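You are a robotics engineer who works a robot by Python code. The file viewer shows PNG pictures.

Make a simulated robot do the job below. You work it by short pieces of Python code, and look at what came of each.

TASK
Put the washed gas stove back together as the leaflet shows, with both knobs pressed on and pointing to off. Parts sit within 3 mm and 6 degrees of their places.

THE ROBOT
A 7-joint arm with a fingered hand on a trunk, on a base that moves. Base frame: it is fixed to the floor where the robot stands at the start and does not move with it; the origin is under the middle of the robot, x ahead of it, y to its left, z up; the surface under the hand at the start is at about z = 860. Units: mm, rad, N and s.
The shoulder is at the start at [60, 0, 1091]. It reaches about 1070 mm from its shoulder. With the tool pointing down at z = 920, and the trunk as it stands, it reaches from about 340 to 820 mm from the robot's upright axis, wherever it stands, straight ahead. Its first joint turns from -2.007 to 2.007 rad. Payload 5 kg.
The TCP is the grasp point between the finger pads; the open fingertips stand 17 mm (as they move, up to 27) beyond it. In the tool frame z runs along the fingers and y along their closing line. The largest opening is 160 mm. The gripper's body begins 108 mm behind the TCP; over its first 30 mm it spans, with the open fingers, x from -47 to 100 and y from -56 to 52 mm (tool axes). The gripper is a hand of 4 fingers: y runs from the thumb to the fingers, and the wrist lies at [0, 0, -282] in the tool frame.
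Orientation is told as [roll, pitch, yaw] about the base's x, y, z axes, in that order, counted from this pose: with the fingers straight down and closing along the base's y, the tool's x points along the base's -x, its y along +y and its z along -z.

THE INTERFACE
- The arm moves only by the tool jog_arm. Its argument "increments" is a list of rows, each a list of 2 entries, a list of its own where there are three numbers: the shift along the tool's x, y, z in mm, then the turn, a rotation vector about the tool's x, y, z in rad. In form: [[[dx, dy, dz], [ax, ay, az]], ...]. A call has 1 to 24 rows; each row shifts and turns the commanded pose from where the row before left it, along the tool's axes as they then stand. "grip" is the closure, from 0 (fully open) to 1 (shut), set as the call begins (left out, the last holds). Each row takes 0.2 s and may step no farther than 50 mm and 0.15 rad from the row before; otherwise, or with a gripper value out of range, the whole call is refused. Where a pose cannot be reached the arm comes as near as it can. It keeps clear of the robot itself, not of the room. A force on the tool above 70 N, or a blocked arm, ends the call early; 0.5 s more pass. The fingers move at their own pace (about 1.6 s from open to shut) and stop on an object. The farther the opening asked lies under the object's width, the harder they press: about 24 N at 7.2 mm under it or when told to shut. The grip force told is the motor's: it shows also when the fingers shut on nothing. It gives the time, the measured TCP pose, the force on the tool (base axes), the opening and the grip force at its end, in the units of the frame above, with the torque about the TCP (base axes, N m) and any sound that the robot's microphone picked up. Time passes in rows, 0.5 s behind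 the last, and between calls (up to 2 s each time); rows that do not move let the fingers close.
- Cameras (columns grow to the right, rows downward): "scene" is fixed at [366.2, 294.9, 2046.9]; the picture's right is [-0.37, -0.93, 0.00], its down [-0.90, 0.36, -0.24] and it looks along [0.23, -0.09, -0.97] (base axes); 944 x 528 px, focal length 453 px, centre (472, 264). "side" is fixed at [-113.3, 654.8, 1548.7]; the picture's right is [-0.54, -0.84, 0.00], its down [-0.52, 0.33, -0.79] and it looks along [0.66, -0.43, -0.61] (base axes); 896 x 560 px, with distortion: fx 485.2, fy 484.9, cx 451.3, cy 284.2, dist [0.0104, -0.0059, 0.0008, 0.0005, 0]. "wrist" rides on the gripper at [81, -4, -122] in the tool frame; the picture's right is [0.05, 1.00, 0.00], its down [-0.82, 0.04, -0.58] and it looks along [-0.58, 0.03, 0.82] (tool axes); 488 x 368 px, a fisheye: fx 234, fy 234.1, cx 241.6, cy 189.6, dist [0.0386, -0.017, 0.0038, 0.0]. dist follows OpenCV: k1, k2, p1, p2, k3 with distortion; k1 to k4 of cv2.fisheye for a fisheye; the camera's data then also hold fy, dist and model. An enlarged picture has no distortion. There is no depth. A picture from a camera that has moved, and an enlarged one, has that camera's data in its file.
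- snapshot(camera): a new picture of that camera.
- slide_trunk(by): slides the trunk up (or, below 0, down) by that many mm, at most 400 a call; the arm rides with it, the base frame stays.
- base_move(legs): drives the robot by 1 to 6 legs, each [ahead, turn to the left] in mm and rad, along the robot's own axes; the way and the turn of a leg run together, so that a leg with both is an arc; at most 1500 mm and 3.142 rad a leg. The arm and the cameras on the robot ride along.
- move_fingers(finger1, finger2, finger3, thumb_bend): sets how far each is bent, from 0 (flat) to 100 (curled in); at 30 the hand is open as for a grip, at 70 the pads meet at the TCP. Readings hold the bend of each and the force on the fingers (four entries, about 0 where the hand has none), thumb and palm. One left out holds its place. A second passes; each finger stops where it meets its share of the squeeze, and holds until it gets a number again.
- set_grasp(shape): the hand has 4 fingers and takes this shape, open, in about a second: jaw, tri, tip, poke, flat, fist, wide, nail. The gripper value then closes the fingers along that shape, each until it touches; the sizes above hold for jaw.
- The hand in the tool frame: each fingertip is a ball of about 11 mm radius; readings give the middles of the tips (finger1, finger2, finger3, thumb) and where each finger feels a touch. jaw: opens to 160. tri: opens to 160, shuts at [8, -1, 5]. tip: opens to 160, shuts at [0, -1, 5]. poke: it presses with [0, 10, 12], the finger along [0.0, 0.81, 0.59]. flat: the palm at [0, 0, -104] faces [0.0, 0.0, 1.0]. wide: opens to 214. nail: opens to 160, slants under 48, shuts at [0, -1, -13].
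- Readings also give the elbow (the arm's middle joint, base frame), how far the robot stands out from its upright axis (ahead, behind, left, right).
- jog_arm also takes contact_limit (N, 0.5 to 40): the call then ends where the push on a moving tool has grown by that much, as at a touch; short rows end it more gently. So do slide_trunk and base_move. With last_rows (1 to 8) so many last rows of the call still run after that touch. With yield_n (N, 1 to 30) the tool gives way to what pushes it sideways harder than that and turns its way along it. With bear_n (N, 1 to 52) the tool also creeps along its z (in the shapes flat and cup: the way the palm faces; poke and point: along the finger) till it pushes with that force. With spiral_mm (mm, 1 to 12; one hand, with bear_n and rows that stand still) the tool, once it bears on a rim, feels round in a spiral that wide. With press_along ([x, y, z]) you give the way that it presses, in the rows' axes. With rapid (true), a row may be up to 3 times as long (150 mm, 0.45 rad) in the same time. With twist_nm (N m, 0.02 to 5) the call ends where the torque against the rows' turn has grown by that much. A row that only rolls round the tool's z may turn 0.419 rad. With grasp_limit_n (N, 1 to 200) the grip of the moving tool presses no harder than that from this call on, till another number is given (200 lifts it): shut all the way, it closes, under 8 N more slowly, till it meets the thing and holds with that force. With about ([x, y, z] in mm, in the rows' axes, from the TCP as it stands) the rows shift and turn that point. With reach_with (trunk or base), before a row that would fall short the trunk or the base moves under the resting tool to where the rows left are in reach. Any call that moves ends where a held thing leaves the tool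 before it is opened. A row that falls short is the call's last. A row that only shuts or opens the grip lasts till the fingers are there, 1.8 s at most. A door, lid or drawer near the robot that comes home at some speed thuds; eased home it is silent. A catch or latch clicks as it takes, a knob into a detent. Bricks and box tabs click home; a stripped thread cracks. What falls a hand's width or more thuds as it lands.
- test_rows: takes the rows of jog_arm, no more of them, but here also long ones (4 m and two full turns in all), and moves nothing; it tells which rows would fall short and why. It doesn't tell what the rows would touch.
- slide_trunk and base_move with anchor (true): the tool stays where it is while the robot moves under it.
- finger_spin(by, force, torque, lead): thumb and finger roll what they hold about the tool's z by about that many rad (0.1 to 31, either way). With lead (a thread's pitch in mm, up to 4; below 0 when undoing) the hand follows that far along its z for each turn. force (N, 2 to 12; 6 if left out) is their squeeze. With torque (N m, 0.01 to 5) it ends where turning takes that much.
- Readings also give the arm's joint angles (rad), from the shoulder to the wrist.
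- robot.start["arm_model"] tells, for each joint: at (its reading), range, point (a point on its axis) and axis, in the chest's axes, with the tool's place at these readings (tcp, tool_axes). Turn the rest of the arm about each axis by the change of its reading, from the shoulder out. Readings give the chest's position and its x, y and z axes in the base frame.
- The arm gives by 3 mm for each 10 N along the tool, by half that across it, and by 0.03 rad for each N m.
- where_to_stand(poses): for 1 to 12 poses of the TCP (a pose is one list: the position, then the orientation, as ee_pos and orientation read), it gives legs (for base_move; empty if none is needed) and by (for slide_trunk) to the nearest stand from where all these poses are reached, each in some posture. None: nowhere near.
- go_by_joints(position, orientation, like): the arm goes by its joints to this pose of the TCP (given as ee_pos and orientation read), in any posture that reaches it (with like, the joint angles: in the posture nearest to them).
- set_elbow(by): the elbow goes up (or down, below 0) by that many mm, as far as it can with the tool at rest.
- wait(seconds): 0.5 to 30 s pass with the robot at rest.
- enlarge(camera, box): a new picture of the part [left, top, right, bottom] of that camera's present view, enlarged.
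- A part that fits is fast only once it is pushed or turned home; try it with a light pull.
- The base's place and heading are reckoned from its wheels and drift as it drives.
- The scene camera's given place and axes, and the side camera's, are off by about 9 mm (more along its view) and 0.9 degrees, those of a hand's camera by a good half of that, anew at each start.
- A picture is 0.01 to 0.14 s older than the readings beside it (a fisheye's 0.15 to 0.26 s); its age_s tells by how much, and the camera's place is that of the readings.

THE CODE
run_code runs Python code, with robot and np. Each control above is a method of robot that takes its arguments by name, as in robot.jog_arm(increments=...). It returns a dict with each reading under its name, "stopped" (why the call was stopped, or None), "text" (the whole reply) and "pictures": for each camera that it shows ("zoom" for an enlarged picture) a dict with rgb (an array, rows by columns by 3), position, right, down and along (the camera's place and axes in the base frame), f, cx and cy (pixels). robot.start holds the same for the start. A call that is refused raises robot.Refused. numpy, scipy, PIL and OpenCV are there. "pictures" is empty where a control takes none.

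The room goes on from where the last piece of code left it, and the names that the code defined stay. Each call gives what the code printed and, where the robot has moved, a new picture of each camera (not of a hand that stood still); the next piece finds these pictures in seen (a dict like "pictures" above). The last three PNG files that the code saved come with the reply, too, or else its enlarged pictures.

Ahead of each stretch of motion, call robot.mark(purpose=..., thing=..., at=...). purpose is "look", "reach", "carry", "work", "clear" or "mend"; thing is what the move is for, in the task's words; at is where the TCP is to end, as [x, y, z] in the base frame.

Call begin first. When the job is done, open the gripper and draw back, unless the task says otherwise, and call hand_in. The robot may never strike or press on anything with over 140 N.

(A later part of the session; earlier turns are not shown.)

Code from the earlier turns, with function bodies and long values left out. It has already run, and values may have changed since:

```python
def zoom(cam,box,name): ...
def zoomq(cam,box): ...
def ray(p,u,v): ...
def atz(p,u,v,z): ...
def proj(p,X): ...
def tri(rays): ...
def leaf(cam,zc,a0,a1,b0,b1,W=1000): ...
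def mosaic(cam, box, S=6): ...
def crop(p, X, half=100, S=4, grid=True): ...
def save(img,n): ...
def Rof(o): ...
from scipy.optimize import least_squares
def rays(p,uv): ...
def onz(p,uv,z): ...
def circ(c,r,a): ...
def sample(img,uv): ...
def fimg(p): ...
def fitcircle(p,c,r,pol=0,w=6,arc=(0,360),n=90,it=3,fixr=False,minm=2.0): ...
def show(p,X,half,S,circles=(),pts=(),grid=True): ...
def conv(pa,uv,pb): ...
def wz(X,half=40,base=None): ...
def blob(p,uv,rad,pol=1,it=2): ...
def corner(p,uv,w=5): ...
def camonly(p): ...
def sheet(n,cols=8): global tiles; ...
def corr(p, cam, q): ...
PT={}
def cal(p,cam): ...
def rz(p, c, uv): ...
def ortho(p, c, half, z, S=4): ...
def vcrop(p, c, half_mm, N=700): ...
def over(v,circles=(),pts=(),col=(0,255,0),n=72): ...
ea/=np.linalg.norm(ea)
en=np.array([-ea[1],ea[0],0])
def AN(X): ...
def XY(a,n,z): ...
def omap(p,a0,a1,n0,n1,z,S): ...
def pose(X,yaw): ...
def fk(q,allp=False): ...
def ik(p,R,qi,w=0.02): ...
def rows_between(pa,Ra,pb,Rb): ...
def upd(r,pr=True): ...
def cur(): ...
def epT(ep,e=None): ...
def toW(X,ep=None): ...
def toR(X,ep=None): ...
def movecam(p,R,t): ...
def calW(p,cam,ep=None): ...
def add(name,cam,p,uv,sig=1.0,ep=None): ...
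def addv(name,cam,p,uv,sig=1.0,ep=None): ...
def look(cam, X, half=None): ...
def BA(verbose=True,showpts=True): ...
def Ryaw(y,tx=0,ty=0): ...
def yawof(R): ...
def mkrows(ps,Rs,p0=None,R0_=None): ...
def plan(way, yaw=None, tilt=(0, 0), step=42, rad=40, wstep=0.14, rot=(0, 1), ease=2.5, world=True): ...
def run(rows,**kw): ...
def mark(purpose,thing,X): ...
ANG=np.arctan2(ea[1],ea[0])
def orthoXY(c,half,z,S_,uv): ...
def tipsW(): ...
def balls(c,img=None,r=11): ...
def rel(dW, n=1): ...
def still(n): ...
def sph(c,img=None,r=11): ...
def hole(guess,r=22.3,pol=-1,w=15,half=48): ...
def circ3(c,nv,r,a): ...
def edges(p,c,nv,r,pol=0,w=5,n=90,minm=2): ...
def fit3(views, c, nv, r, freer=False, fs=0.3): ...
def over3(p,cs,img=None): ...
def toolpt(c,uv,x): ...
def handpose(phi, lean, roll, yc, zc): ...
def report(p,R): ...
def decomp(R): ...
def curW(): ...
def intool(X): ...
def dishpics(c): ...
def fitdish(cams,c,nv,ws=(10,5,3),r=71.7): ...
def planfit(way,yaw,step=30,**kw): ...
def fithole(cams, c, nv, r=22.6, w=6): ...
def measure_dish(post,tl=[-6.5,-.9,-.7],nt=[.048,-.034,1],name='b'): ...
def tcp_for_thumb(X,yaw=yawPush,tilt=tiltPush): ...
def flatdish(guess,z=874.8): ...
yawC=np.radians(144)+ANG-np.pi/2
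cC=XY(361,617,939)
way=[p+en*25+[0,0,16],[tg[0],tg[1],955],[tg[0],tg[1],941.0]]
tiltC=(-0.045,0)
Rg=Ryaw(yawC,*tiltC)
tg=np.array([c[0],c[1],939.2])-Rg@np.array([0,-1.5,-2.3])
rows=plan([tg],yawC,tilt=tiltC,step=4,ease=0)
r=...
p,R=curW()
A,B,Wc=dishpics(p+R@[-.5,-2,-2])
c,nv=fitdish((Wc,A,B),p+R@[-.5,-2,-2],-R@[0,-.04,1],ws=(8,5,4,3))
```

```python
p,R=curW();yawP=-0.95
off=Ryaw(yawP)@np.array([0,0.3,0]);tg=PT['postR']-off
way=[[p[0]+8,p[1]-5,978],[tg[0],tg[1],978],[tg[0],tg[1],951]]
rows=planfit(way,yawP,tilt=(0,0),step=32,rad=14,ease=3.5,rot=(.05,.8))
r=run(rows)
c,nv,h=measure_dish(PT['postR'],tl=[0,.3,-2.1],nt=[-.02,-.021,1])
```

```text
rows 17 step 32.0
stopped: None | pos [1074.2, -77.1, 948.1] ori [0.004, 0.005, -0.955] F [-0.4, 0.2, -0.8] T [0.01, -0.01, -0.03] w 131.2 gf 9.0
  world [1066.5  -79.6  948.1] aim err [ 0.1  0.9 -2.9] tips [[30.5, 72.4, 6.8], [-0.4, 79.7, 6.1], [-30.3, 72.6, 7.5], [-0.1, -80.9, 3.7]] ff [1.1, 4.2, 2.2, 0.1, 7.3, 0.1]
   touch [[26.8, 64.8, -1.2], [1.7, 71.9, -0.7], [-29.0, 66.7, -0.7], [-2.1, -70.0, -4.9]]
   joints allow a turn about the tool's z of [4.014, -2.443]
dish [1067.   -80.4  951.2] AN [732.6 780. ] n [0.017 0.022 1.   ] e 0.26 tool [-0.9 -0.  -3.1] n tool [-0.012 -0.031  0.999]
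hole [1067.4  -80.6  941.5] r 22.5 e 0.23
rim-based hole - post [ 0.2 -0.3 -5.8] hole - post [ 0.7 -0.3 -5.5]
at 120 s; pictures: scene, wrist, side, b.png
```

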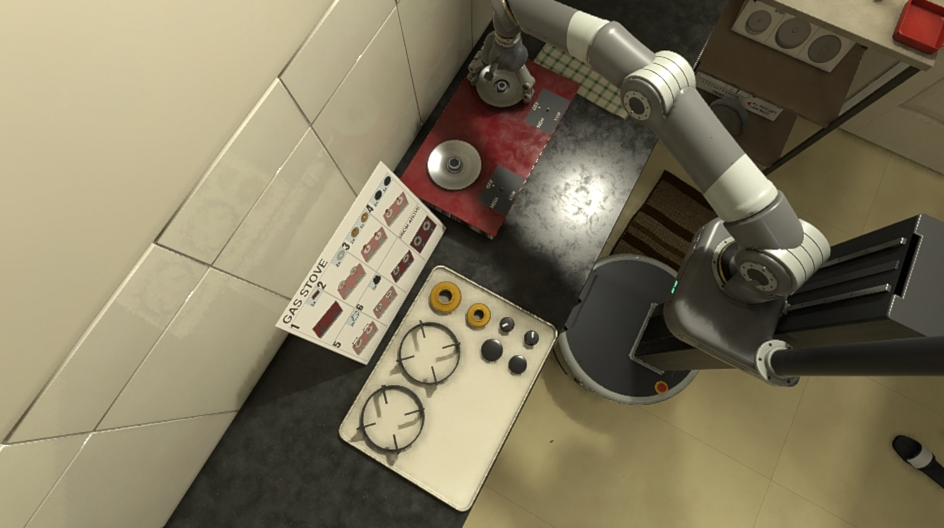

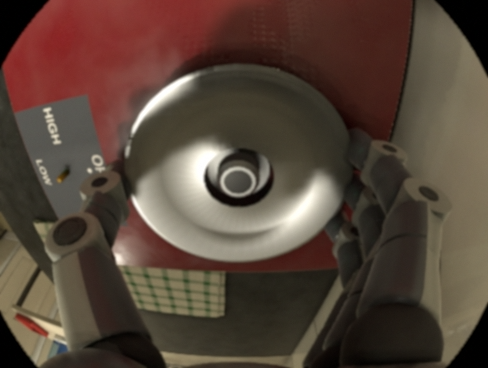

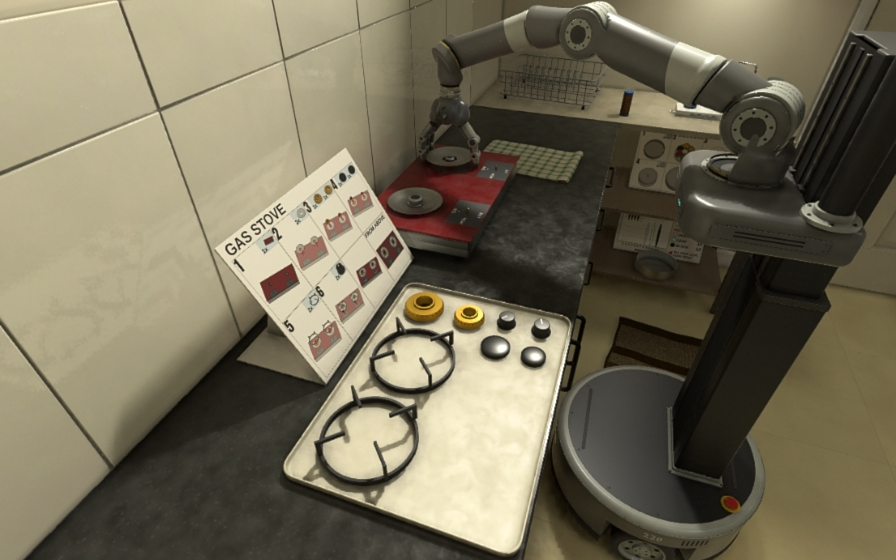

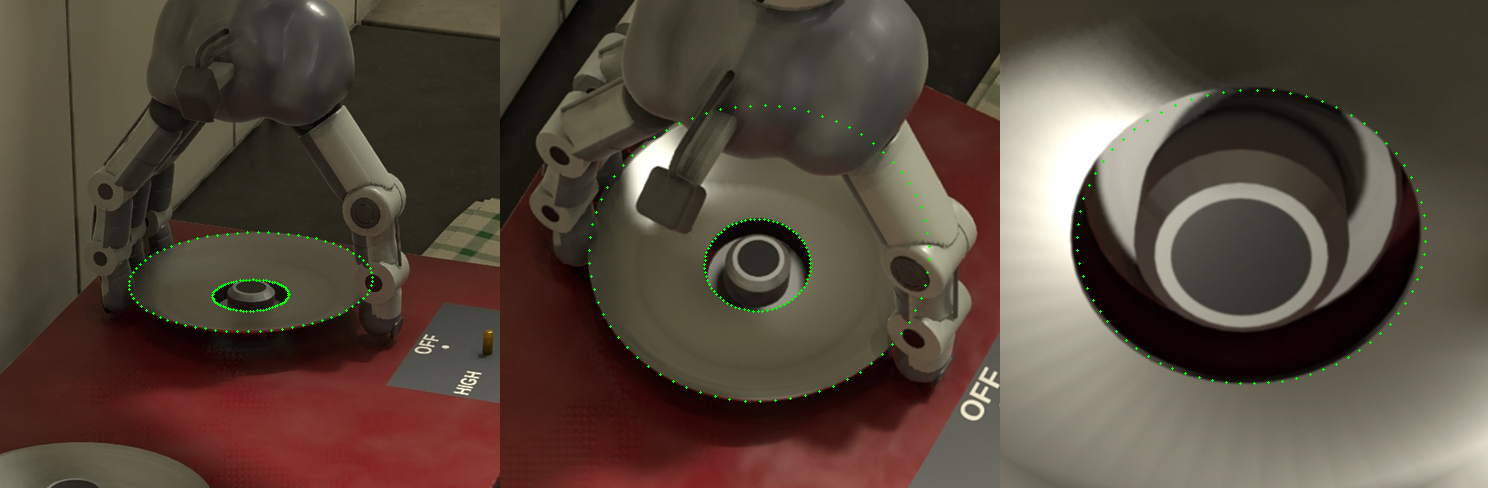

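```python
r=run(rel([-0.3,0.2,-2.4],2),contact_limit=2)
c,nv,h=measure_dish(PT['postR'],tl=[-.9,0,-3.1],nt=[-.012,-.031,1])
```

```text
stopped: None | pos [1073.9, -77.5, 946.0] ori [0.005, 0.005, -0.955] F [-0.5, -0.4, -0.5] T [0.0, -0.03, -0.02] w 131.2 gf 8.9
  world [1066.2  -80.   946. ] aim err [-0.  -0.6  0.3] tips [[30.5, 72.4, 6.8], [-0.4, 79.7, 6.1], [-30.3, 72.6, 7.5], [-0.1, -80.9, 3.7]] ff [1.1, 4.2, 2.1, 0.0, 7.2, 0.1]
   touch [[27.2, 64.8, -1.3], [2.1, 72.8, -1.0], [-29.5, 66.1, -1.5], [-1.4, -70.2, -5.1]]
   joints allow a turn about the tool's z of [4.014, -2.443]
dish [1066.6  -79.5  948.7] AN [731.6 780.2] n [0.017 0.015 1.   ] e 0.25 tool [ 0.2  0.6 -2.7] n tool [-0.008 -0.028  1.   ]
hole [1066.   -79.4  939.7] r 22.52 e 0.22
rim-based hole - post [-0.3  0.6 -8.3] hole - post [-0.7  0.9 -7.3]
at 121 s; pictures: scene, wrist, side, b.png
```

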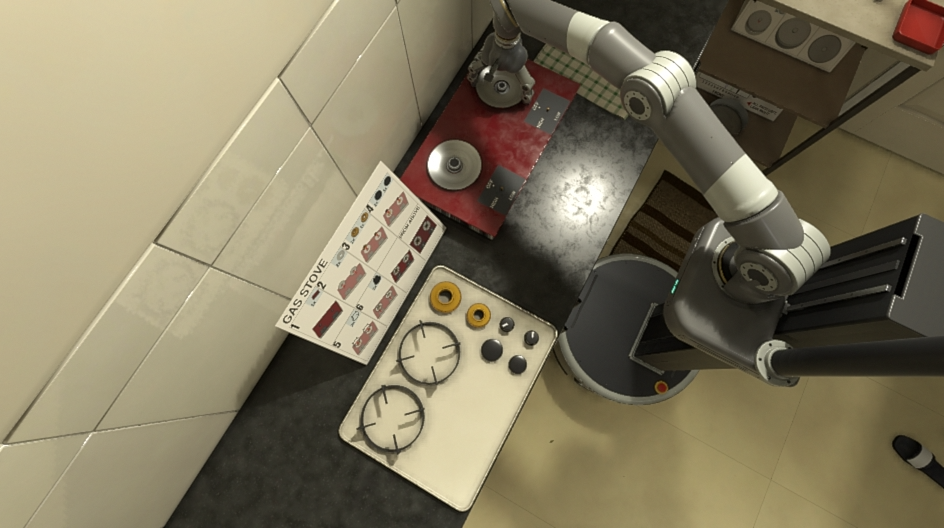

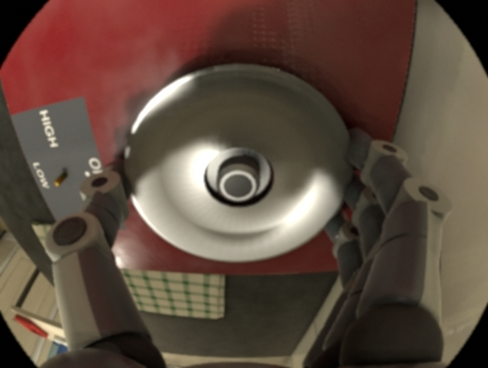

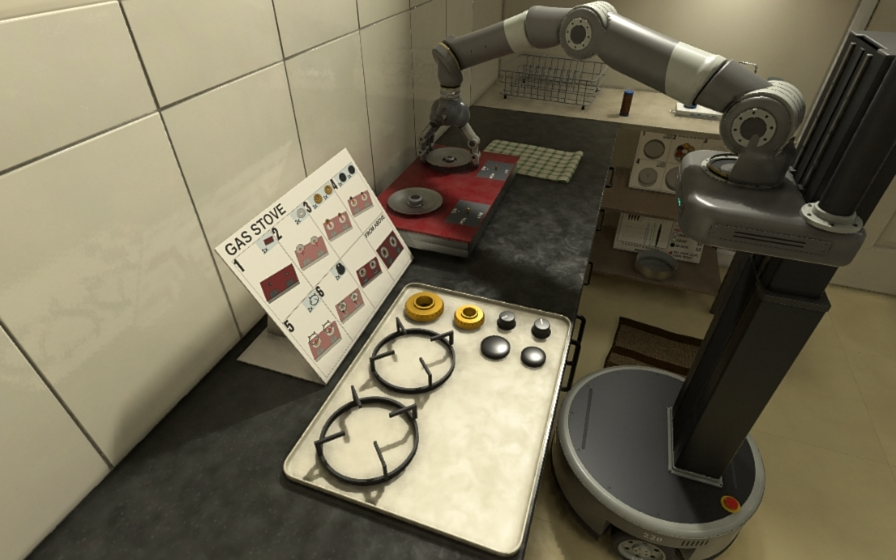

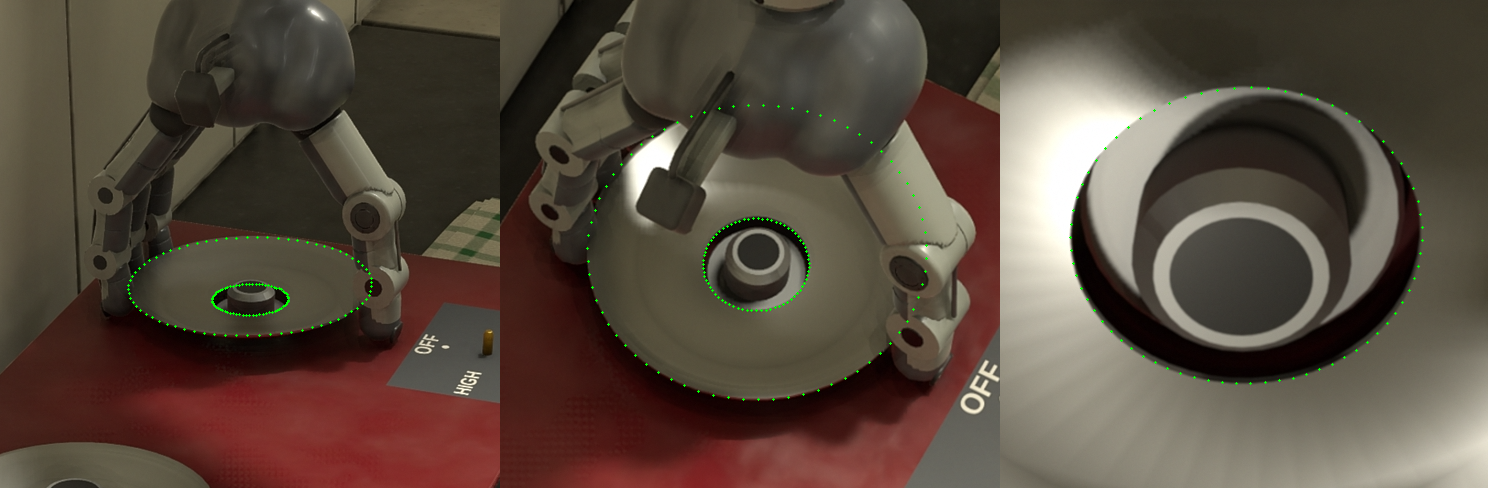

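```python
r=run(rel([0.2,-0.3,-.5],1)+[[[0.,0.,0.],[0.,0.,0.]]]*3,grip=0.05)
c,nv,h=measure_dish(PT['postR'],tl=intool([*PT['postR'][:2],940]),nt=[0,0,1])
```

```text
stopped: None | pos [1074.0, -77.6, 945.8] ori [0.005, 0.005, -0.955] F [-0.5, 0.3, 0.0] T [0.04, 0.02, -0.01] w 152.1 gf 0.0
  world [1066.3  -80.1  945.8] aim err [-0.1  0.2  0.3] tips [[29.6, 85.5, 7.6], [0.0, 86.3, 6.9], [-29.6, 87.2, 7.3], [0.0, -89.0, 4.8]] ff [0.0, 0.0, 0.1, 0.0, 0.0, 0.0]
   mean force [-0.23, -0.19, -0.12]
   joints allow a turn about the tool's z of [4.014, -2.443]
dish [1065.9  -79.6  939. ] AN [731.3 779.6] n [-0.003 -0.     1.   ] e 0.31 tool [ 0.6 -0.1  6.8] n tool [-0.007 -0.002  1.   ]
hole [1063.7  -78.2  933.5] r 22.05 e 0.28
rim-based hole - post [ -0.7   0.7 -18. ] hole - post [ -3.    2.1 -13.5]
at 123 s; pictures: scene, wrist, side, b.png
```

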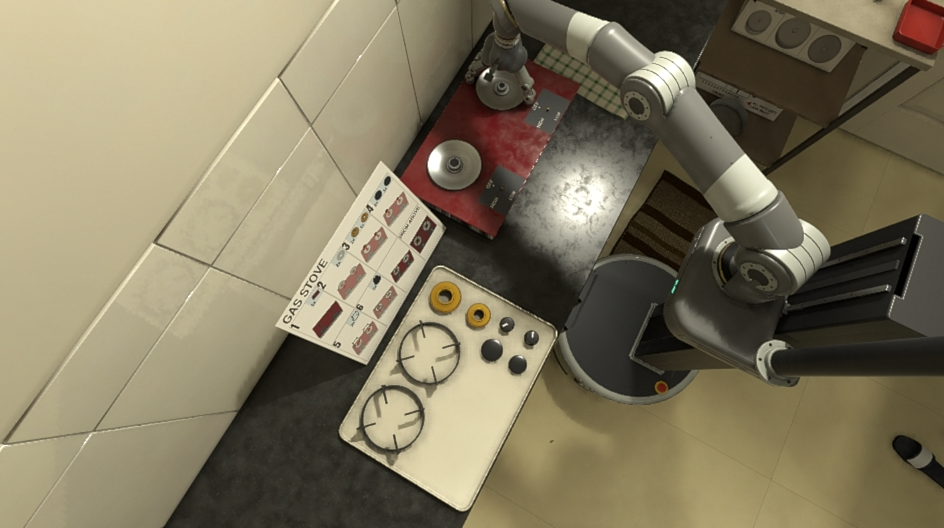

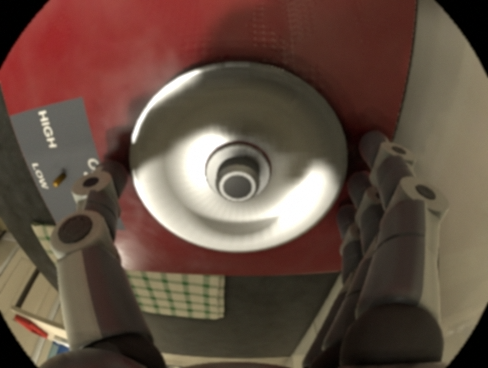

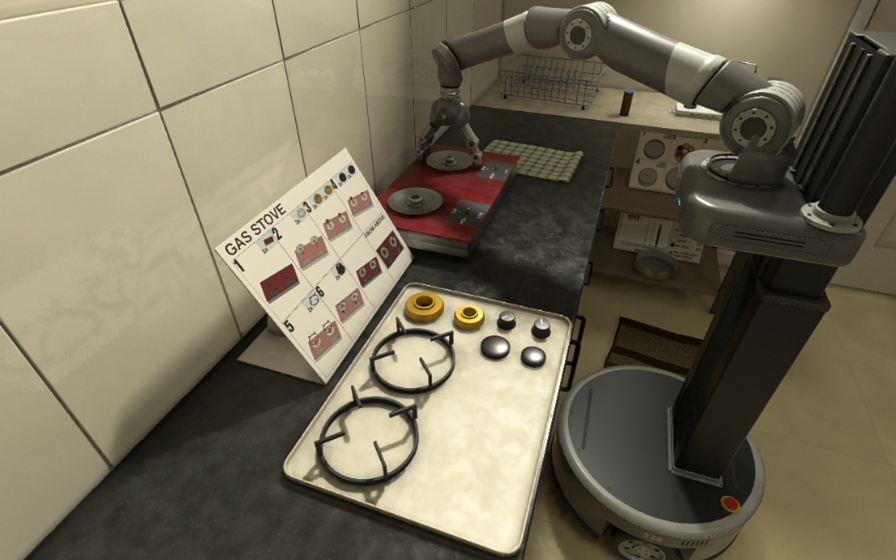

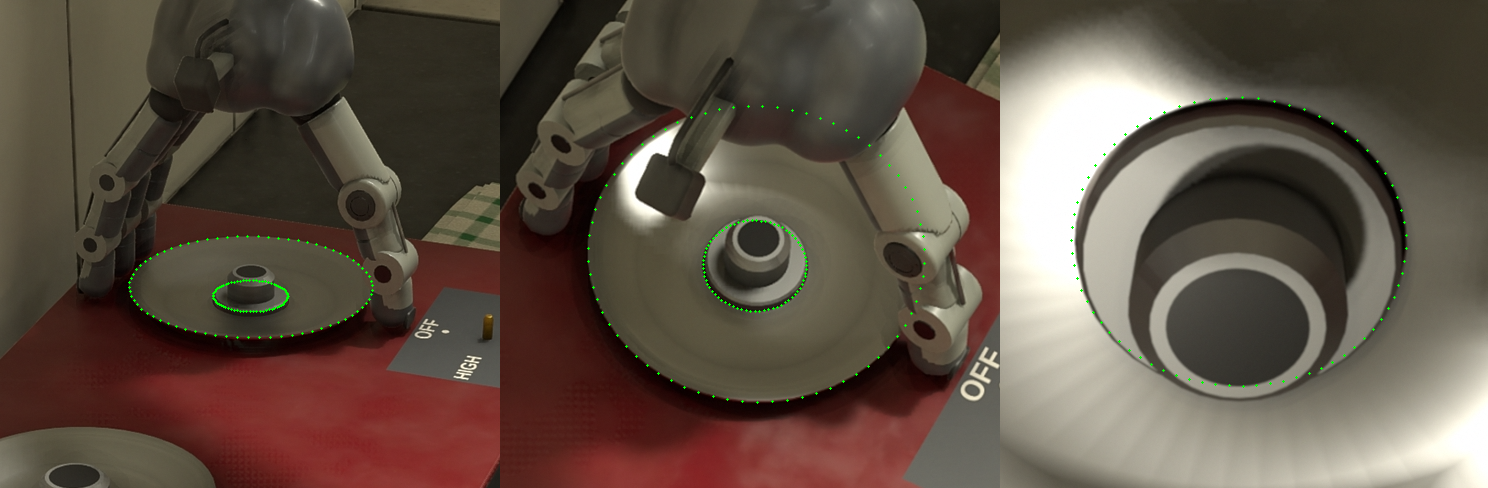

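```python
add('postR','wrist',*(lambda w:(w,fitcircle(calW(w,'wrist'),PT['postR'],8.8,1,w=12,it=4)['uv']))(look('wrist',PT['postR'],45)),2)
BA(False)
def meas2(X,r,pol=(0,0),half=(30,30),w=7,zfix=None):
    a=calW(look('side',X,half[0]),'side');b=calW(look('scene',X,half[1]),'scene')
    Fa=fitcircle(a,X,r,pol[0],w=w,it=4);Fb=fitcircle(b,X,r,pol[1],w=w,it=4)
    c,e=tri([ray(a,*Fa['uv']),ray(b,*Fb['uv'])])
    return c,e,Fa,Fb,a,b
TR={}
sh=-ea*.3-en*2
for k,r_ in(('bB',18.4),('bS',14.5)):
    c,e,Fa,Fb,a,b=meas2(PT[k]+sh,r_,w=5);print(k,c.round(1),AN(c).round(1),np.round(e,2),round(Fa['r'],2),round(Fb['r'],2),(c-PT[k]).round(1));TR[k]=c;TR[k+'a']=a
ims=[]
for k,R_ in(('bB',42),('bS',32)):
    c=TR[k];v=vcrop(TR[k+'a'],c-[0,0,12],48,900)
    ims.append(over(v,[([c[0],c[1],863.5],R_),([c[0],c[1],873.5],R_),([c[0],c[1],881.5],R_-4)],n=50))
save(np.hstack(ims),'a')
```

```text
bB [582.4 284.8 886.8] [144.  632.1] [0.16 0.16] 18.63 18.63 [-1.9 -0.5  0.2]
bS [504.2 222.4 886.6] [143.5 532. ] [0.13 0.13] 14.61 14.61 [-1.8 -0.5  0. ]
at 123 s; pictures: a.png
```

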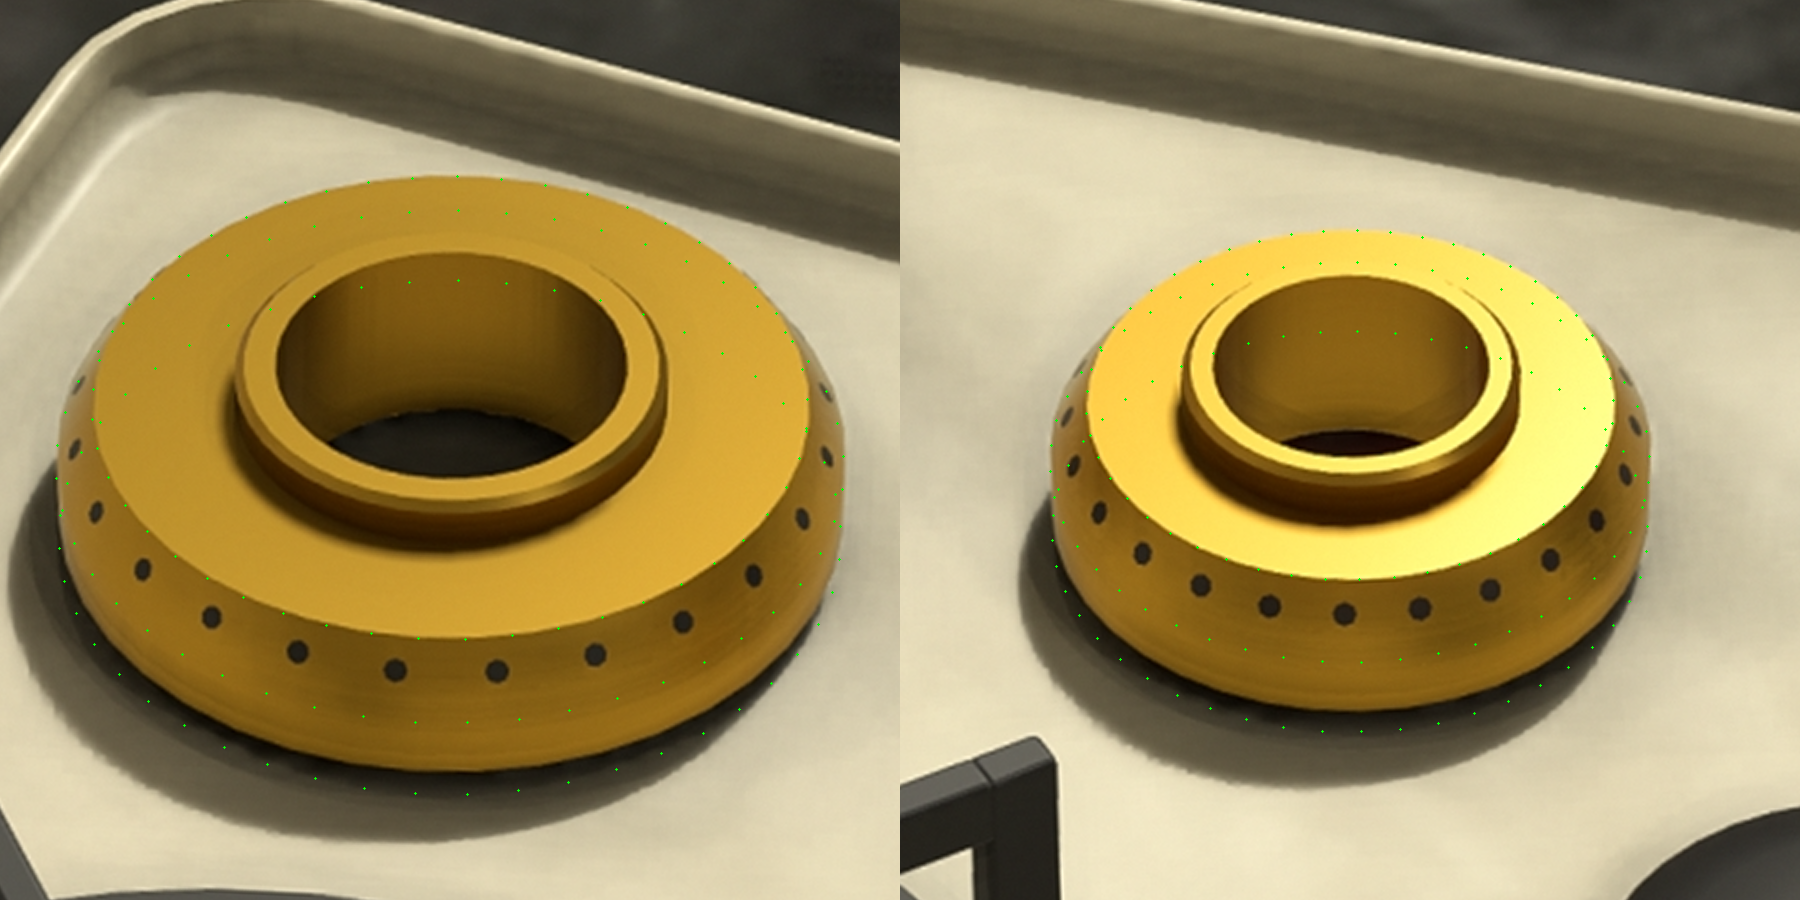

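```python
p,R=curW()
yawB=np.radians(178)+ANG-np.pi/2
cS=TR['bS'].copy()
mark('reach','small burner head',[cS[0],cS[1],881])
way=[[p[0],p[1],995],XY(330,570,995),[cS[0],cS[1],975],[cS[0],cS[1],935]]
rows=planfit(way,yawB,tilt=(0,0),step=46,rad=45,ease=2,rot=(.1,.9))
r=run(rows)
r=upd(robot.set_grasp(shape='tri'));print(r['text'])
```

```text
rows 17 step 46.0
stopped: None | pos [517.2, 234.3, 937.6] ori [0.002, 0.006, 0.625] F [-0.6, -0.5, -0.2] T [-0.03, -0.01, -0.01] w 152.1 gf 0.1
  world [506.  225.4 937.6] aim err [1.9 3.  2.6] tips [[29.6, 85.5, 7.6], [0.0, 86.3, 6.9], [-29.6, 87.2, 7.3], [0.0, -89.0, 4.8]] ff [0.1, 0.0, 0.0, 0.1, 0.0, 0.0]
   joints allow a turn about the tool's z of [5.411, -2.443]
stopped: None | pos [517.5, 234.3, 937.7] ori [0.002, 0.006, 0.625] F [0.2, 0.9, -0.2] T [0.02, 0.03, 0.02] w 159.2 gf 0.2
clock: 127.8
ee_pos: [517.5, 234.3, 937.7]
orientation: [0.002, 0.006, 0.625]
ft_force: [0.2, 0.9, -0.2]
wrist_torque: [0.02, 0.03, 0.02]
gripper_width: 159.2
grip_force: 0.2
shape: tri
bend: [30.0, 30.0, 4.0, 29.0]
finger forces: [0.0, 0.0, 0.1, 0.0, 0.0, 0.0]
fingertips: [[30.1, 89.9, 5.9], [0.1, 90.9, 6.1], [-30.2, 122.7, -12.7], [-0.1, -93.7, 3.6]]
joint angles: [-0.297, 0.775, 0.408, 1.712, -0.642, 0.867, -0.838]
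elbow: [508.7, -57.6, 1482.6]
trunk travel left (down, up): [-840.0, 150.0]
robot x, y, heading: [305.4, -349.3, 0.673]
stands out: [596.0, 302.0, 460.0, 345.0]
chest position: [307.3, -348.8, 1231.8]
chest axes: [[0.7801, 0.6257, -0.0001], [-0.6257, 0.7801, -0.0002], [0.0, 0.0002, 1.0]]
at 128 s; pictures: scene, wrist, side
```

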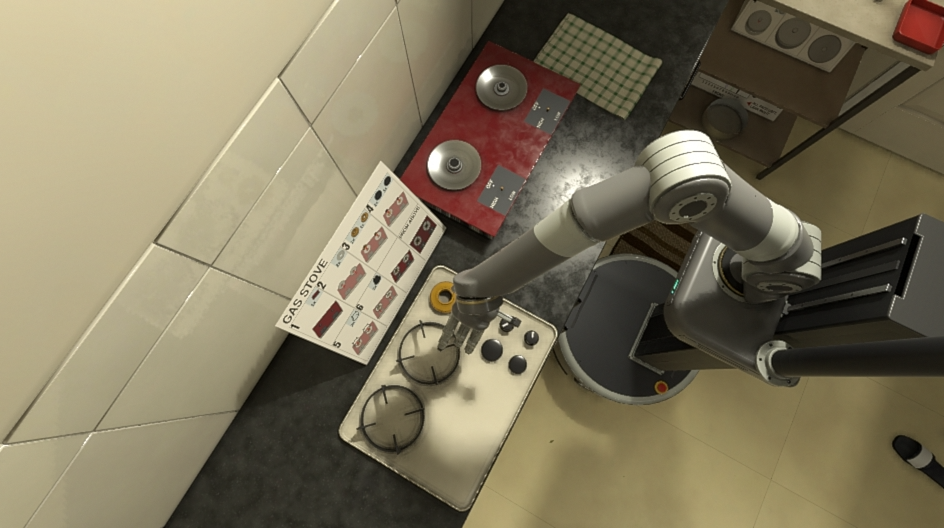

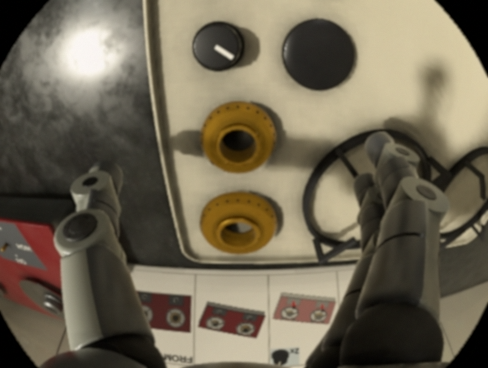

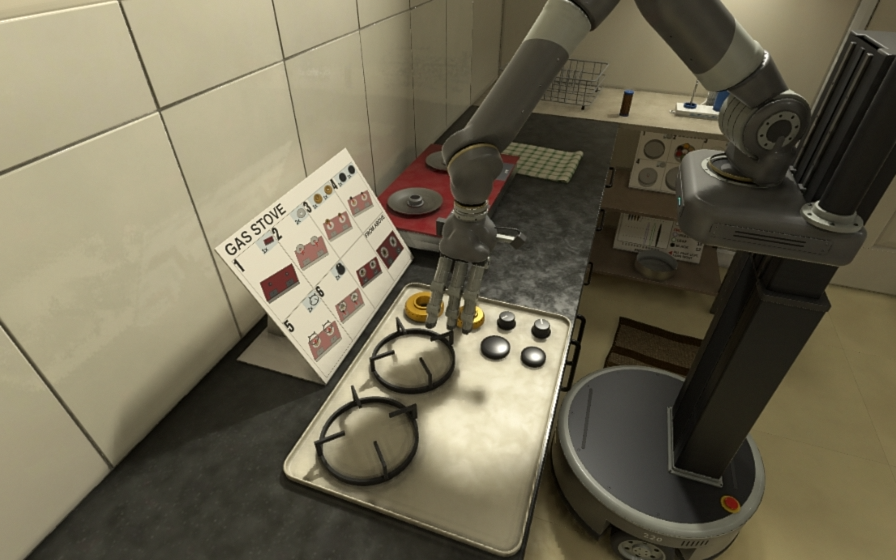

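```python
def segdist(P,A,B):
    d=B-A;t=np.clip((P-A)@d/(d@d),0,1);return np.linalg.norm(P-A-t*d)
def s_pts(name):
    c=np.mean([PT[f'{name}t{i}'] for i in range(4)],0)+[-1.8,-.5,0];pts=[]
    for i in range(4):
        d=PT[f'{name}t{i}']+[-1.8,-.5,0]-c;d[2]=0;d/=np.linalg.norm(d)
        pts+=[c+d*r_ for r_ in np.linspace(36,83,12)]+[c+d*82-[0,0,z] for z in np.linspace(0,36,8)]
    return c,np.array(pts)
c1,P1=s_pts('s1')
def clear_tri(cen,ydeg,yf,yt,xo=7.5,z=880.5):
    Rg=Ryaw(np.radians(ydeg)+ANG-np.pi/2);p=np.array([cen[0],cen[1],z])-Rg[:,0]*xo
    k0,k1=p+Rg@[-30,35,-104],p+Rg@[-30,122.7,-12.7]
    out={'park':min(segdist(q,k0,k1) for q in P1)-12.5}
    for nm,t,r_ in(('f1',[30,yf,6],10),('f2',[0,yf,6],10),('th',[0,-yt,5],12)):
        X=p+Rg@np.array(t,float);an=AN(X)
        o={'s1':np.linalg.norm(an-AN(c1))-78.5,'capB':np.linalg.norm(an-[81,460])-29,'k1':np.linalg.norm(an-[158,455])-20,'wallR':210-an[0],'wallB':697-an[1],'corner':99 if (an[0]<188 or an[1]<675) else 22-np.linalg.norm(an-[188,675])}
        if np.linalg.norm(AN(cen)-AN(TR['bB']))>5:o['bB']=np.linalg.norm(an-AN(TR['bB']))-42
        k=min(o,key=o.get);out[nm]=(k,round(o[k]-r_,1))
    return out
for yd in (195,200,205,210,215): print(yd,clear_tri(TR['bS'],yd,48,50.5))
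for yd in (215,225,235,245,255): print(yd,clear_tri(TR['bB'],yd,57,59.5))
```

```text
195 {'park': np.float64(0.3603507504315431), 'f1': ('capB', np.float64(4.8)), 'f2': ('capB', np.float64(29.3)), 'th': ('wallR', np.float64(7.7))}
200 {'park': np.float64(5.554969350695728), 'f1': ('capB', np.float64(3.6)), 'f2': ('capB', np.float64(25.4)), 'th': ('wallR', np.float64(9.6))}
205 {'park': np.float64(10.17106409763177), 'f1': ('capB', np.float64(3.4)), 'f2': ('capB', np.float64(21.6)), 'th': ('wallR', np.float64(11.9))}
210 {'park': np.float64(14.910128977919893), 'f1': ('capB', np.float64(4.0)), 'f2': ('capB', np.float64(18.1)), 'th': ('wallR', np.float64(14.5))}
215 {'park': np.float64(20.620904277825616), 'f1': ('capB', np.float64(5.5)), 'f2': ('capB', np.float64(15.0)), 'th': ('wallR', np.float64(17.4))}
215 {'park': np.float64(10.90208182617106), 'f1': ('s1', np.float64(24.9)), 'f2': ('s1', np.float64(7.1)), 'th': ('wallR', np.float64(9.5))}
225 {'park': np.float64(2.899582639714888), 'f1': ('s1', np.float64(35.0)), 'f2': ('s1', np.float64(12.0)), 'th': ('wallB', np.float64(5.6))}
235 {'park': np.float64(-0.5480197658312367), 'f1': ('s1', np.float64(45.5)), 'f2': ('s1', np.float64(19.0)), 'th': ('wallB', np.float64(-0.1))}
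245 {'park': np.float64(-9.664024747741035), 'f1': ('s1', np.float64(56.2)), 'f2': ('s1', np.float64(27.5)), 'th': ('wallB', np.float64(-4.2))}
255 {'park': np.float64(10.516924203438364), 'f1': ('wallR', np.float64(49.0)), 'f2': ('s1', np.float64(36.9)), 'th': ('wallB', np.float64(-6.5))}
at 128 s; pictures: none, as the robot has not moved
```

```python
def wcirc(X,r,pol=0,half=45,w=10):
    z=look('wrist',X,half);W=calW(z,'wrist');F=fitcircle(W,X,r,pol,w=w,it=4);return F,W
F,W=wcirc(TR['bS'],14.6);print(F['c']-TR['bS'],F['r'],F['n'])
yawB=np.radians(213)+ANG-np.pi/2;Rg=Ryaw(yawB)
tg=TR['bS']-Rg[:,0]*7.5+Rg[:,1]*1.0
rows=plan([[tg[0],tg[1],925],[tg[0],tg[1],893]],yawB,tilt=(0,0),step=8,rad=4,ease=1.5,rot=(0,.45));print(len(rows))
r=run(rows,grip=0.52)
T=tipsW()
F,W=wcirc(TR['bS'],14.6);print(F['c']-TR['bS'],F['r'],F['n'],intool(F['c']))
a=calW(look('side',T[1],35),'side');w2=calW(look('wrist',TR['bS'],110),'wrist')
save(np.hstack([sph(a)[:488,100:800],sph(w2)]),'a')
```

```text
[1.37467769 0.30878513 0.        ] 14.623918876730796 90
11
stopped: None | pos [516.6, 240.1, 891.7] ori [0.003, 0.001, 1.241] F [0.1, -0.1, 0.1] T [0.02, -0.03, -0.01] w 76.8 gf 0.1
  world [505.3 231.2 891.7] aim err [-0.2  1.4 -1.3] tips [[29.3, 48.3, 7.4], [-0.1, 49.4, 6.5], [-29.8, 123.6, -15.2], [-0.5, -50.8, 4.3]] ff [0.1, 0.0, 0.1, 0.0, 0.1, 0.0]
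   joints allow a turn about the tool's z of [5.934, -1.745]
[ 0.3212656  -0.16725235  0.        ] 14.470954959094534 82 [ 8.78466928 -1.99681541  5.0972488 ]
at 130 s; pictures: scene, wrist, side, a.png
```

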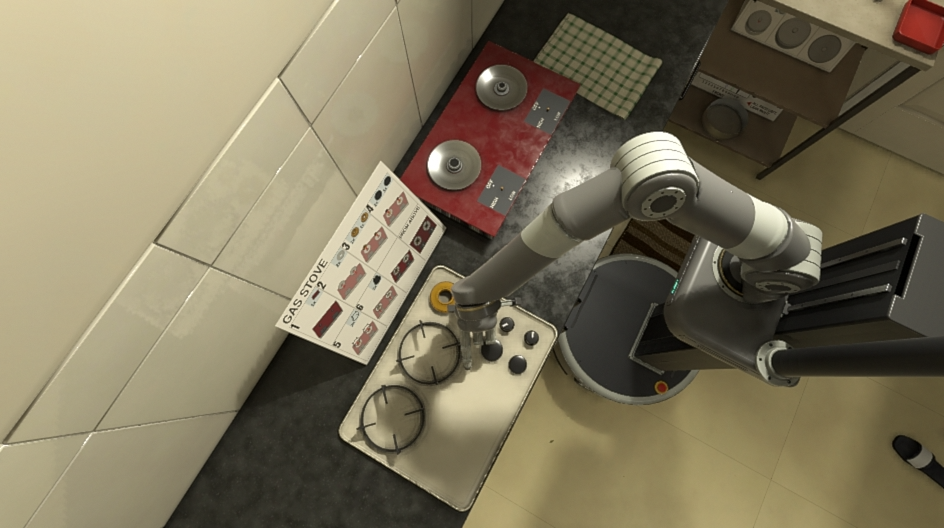

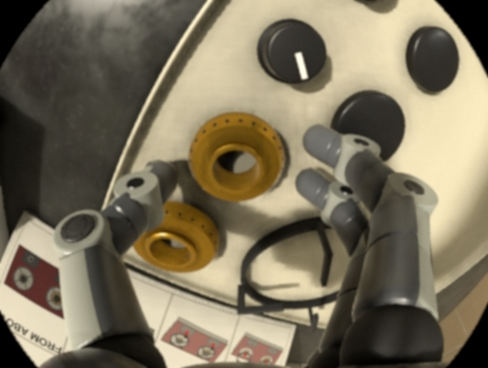

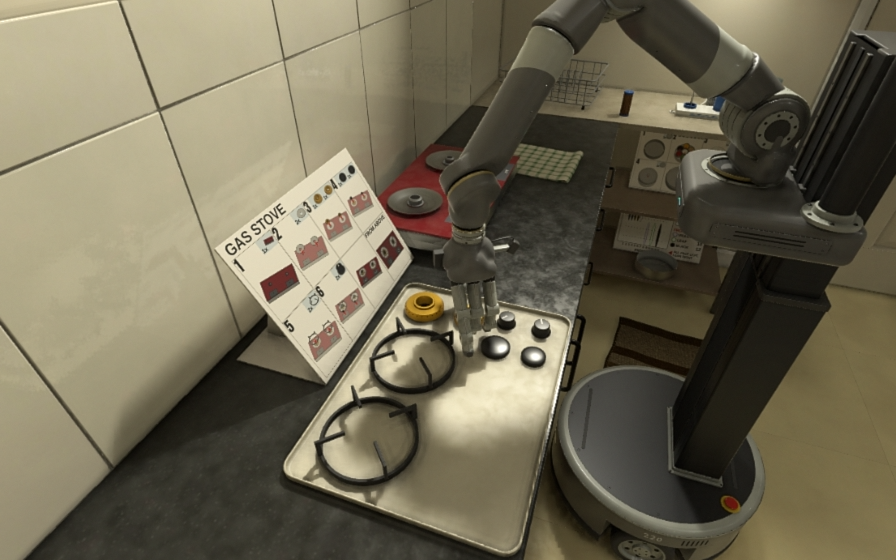

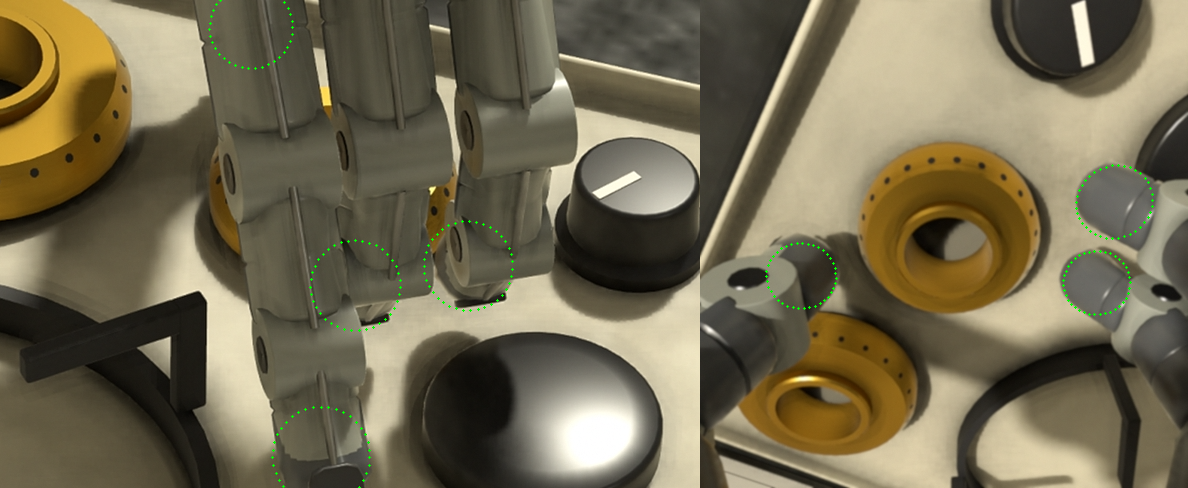

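```python
p,R=curW()
r=run(rel(R@np.array([1,-1,7.5]),2))
if not r['stopped']: r=run(still(5),bear_n=4)
print([ (AN(t).round(1),t[2].round(1)) for t in tipsW()])
```

```text
stopped: None | pos [514.9, 238.6, 883.0] ori [0.003, 0.001, 1.241] F [0.1, -0.4, -0.4] T [0.0, 0.01, -0.01] w 76.8 gf 0.0
  world [503.7 229.6 883. ] aim err [-2.3 -0.2 -1.2] tips [[29.8, 49.3, 7.1], [-0.1, 49.4, 6.5], [-29.8, 123.6, -15.2], [-0.5, -50.8, 4.3]] ff [0.0, 0.0, 0.0, 0.1, 0.1, 0.0]
   joints allow a turn about the tool's z of [5.934, -1.745]
stopped: None | pos [517.0, 238.6, 883.5] ori [0.007, 0.004, 1.242] F [-0.1, -1.0, 2.5] T [0.0, 0.14, 0.05] w 77.0 gf 0.1
  world [505.8 229.7 883.5] aim err [2.1 0.  0.5] tips [[29.9, 48.4, 6.1], [-0.1, 49.4, 6.5], [-29.8, 123.6, -15.2], [-0.5, -50.8, 4.3]] ff [1.8, 1.4, 0.0, 0.1, 0.1, 0.1]
   mean force [0.15, -0.66, 2.91]
   touch [[29.6, 49.7, 19.0], [-1.9, 49.8, 18.7], None, None]
   joints allow a turn about the tool's z of [5.934, -1.92]
[(array([114.4, 486.4]), np.float64(877.9)), (array([ 97.3, 511. ]), np.float64(877.3)), (array([ 18.9, 495.8]), np.float64(899.4)), (array([181.2, 565.8]), np.float64(878.8))]
at 132 s; pictures: scene, wrist, side
```

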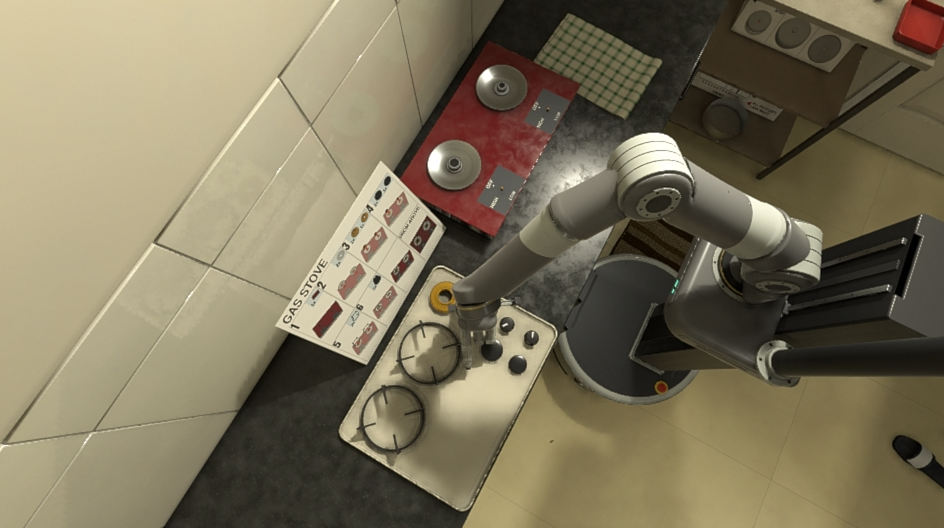

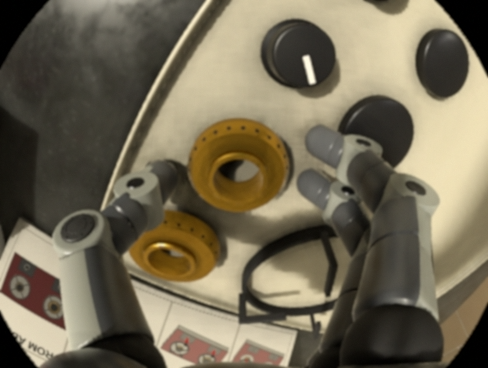

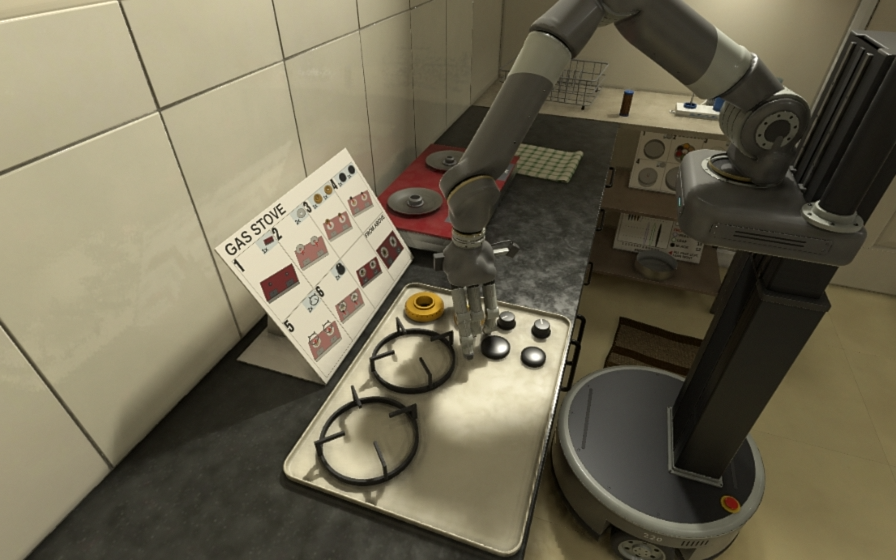

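```python
rows=still(6);rows[0]=[[0.,0.,0.6],[-0.02,0.,0.]]
r=run(rows,grip=0.8,grasp_limit_n=18)
print([ (AN(t).round(1),t[2].round(1)) for t in tipsW()])
F,W=wcirc(TR['bS'],14.6,w=20);print(F['c']-TR['bS'],F['r'],F['n'],intool(F['c']))
```

```text
stopped: None | pos [519.1, 238.2, 882.3] ori [0.007, -0.001, 1.241] F [2.9, 0.0, 3.3] T [-0.06, -0.28, -0.01] w 52.8 gf 18.4
  world [507.9 229.3 882.3] aim err [ 2.1 -0.4 -1.2] tips [[29.4, 30.4, 6.2], [0.0, 35.2, 5.8], [-30.0, 107.8, -3.6], [0.6, -41.4, 3.5]] ff [7.0, 8.0, 0.0, 0.0, 20.4, 0.0]
   mean force [2.54, -0.93, 3.92]
   touch [[25.1, 23.6, 6.6], [3.2, 29.2, 5.3], None, [0.9, -36.7, 7.1]]
   joints allow a turn about the tool's z of [5.934, -1.745]
[(array([130.8, 498. ]), np.float64(876.3)), (array([110.8, 520.1]), np.float64(876.7)), (array([ 33.6, 505.9]), np.float64(886.7)), (array([175.5, 561.2]), np.float64(878.5))]
[2.27456105 0.3142606  0.        ] 16.22371109245786 30 [ 6.72892074 -0.67524869 -4.31713447]
at 134 s; pictures: scene, wrist, side, 422_zoom.png
```

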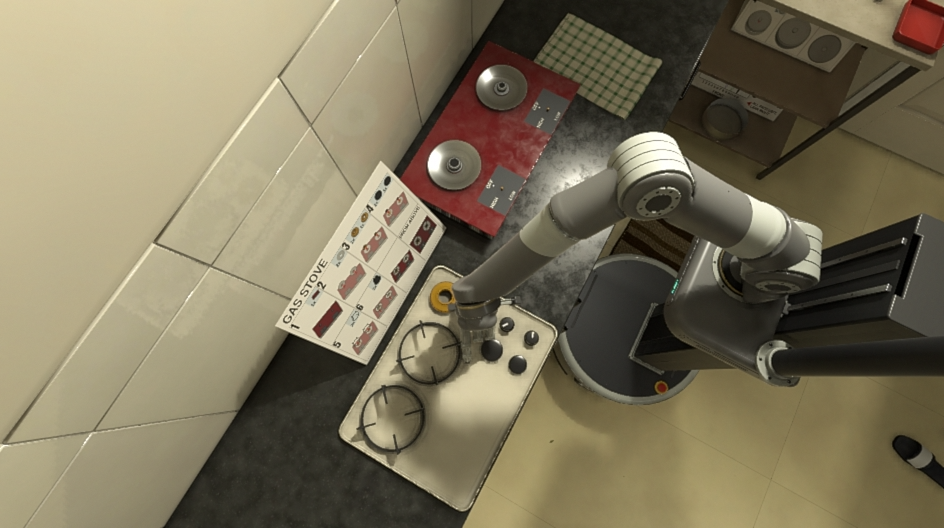

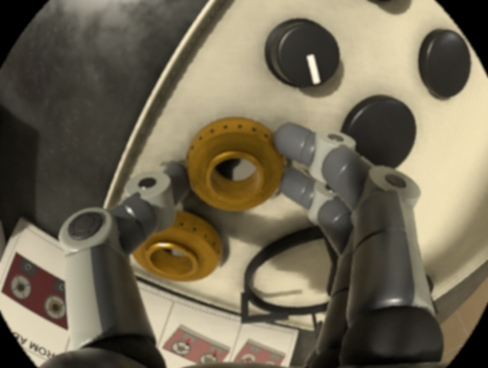

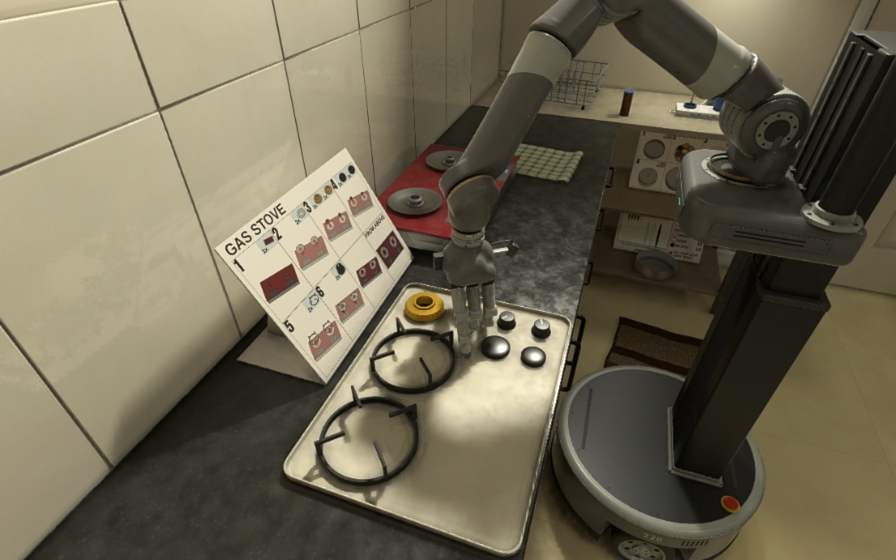

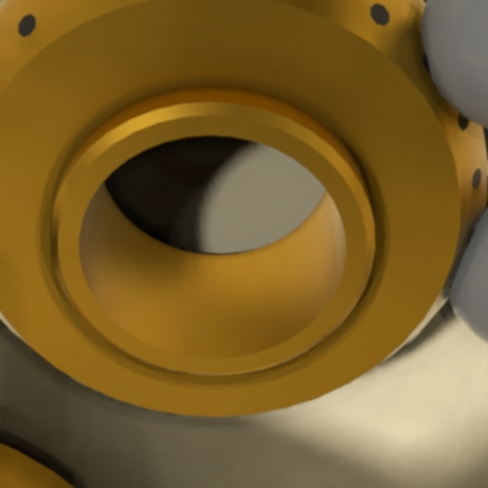

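```python
mark('carry','small burner head',[*PT['postR'][:2],949])
r=run(rel([0,0,5],2)+rel([0,0,12],2))
def ringpose(cam,cg,rings,nv=None,ws=(12,6,3),show=True,fixn=False):
    # rings: (radius, offset below the collar top, polarity); one or more calibrated cameras
    cams=cam if isinstance(cam,(list,tuple)) else [cam]
    c=np.array(cg,float);nv=np.array([0,0,1.]) if nv is None else nv/np.linalg.norm(nv)
    for w_ in ws:
        V=[(P,edges(P,c-nv*dz,nv,r_,pol,w=max(2.5,w_*min(1,P['f']/np.linalg.norm(c-P['position'])/8))),r_,dz) for P in cams for r_,dz,pol in rings]
        def f(q):
            n=nv if fixn else np.array([q[3],q[4],1.]);n=n/np.linalg.norm(n);out=[]
            for P,e,r_,dz in V:
                if len(e)==0: continue
                cc=q[:3]-n*dz;o,d=rays(P,e);X=o+d*(((cc-o)@n)/(d@n))[:,None]
                rad=X-cc;L=np.linalg.norm(rad,axis=1);tg=np.cross(n,rad/L[:,None]);m=np.cross(tg,d);m/=np.linalg.norm(m,axis=1)[:,None]
                out.append((L-r_)*np.abs((m*rad/L[:,None]).sum(1)))
            return np.concatenate(out)
        s=least_squares(f,np.r_[c,nv[0]/nv[2],nv[1]/nv[2]],loss='cauchy',f_scale=.08+.02*w_)
        c=s.x[:3]
        if not fixn: nv=np.array([s.x[3],s.x[4],1.]);nv/=np.linalg.norm(nv)
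    p,R=curW()
    print('ring',c.round(1),'n',nv.round(3),'e',np.median(np.abs(s.fun)).round(2),'tool',intool(c).round(1),'n tool',(-R.T@nv).round(3))
    ims=[over3(P,[(c-nv*dz,nv,r_) for r_,dz,_ in rings]) for P in cams]
    ims=[im[im.shape[0]//2-244:im.shape[0]//2+244,max(0,im.shape[1]//2-244):im.shape[1]//2+244] for im in ims]
    save(np.hstack(ims),'a')
    return c,nv
RS=[(14.6,0,0),(28,5,0)];RB=[(18.6,0,0),(38,5,0)]
p,R=curW();g=p+R@[9,-3.5,-4.3]
W=calW(look('wrist',g,62),'wrist')
c,nv=ringpose(W,g,RS)
```

```text
stopped: None | pos [516.7, 238.7, 897.5] ori [0.017, 0.002, 1.243] F [1.0, 0.0, -2.0] T [0.04, -0.05, 0.02] w 52.4 gf 18.8
  world [505.5 229.8 897.5] aim err [-2.4  0.5  3.2] tips [[29.4, 30.4, 6.2], [0.0, 35.2, 5.8], [-30.0, 96.4, 3.5], [0.6, -41.4, 3.5]] ff [8.0, 8.4, 0.0, 0.0, 16.8, 0.0]
   touch [[24.8, 24.1, 6.0], [2.5, 29.1, 6.2], None, [2.0, -32.7, 3.7]]
   joints allow a turn about the tool's z of [5.934, -1.745]
ring [505.5 218.1 904.2] n [0.026 0.027 0.999] e 0.14 tool [11.1 -3.6 -6.7] n tool [ 0.032 -0.001  0.999]
at 135 s; pictures: scene, wrist, side, a.png
```

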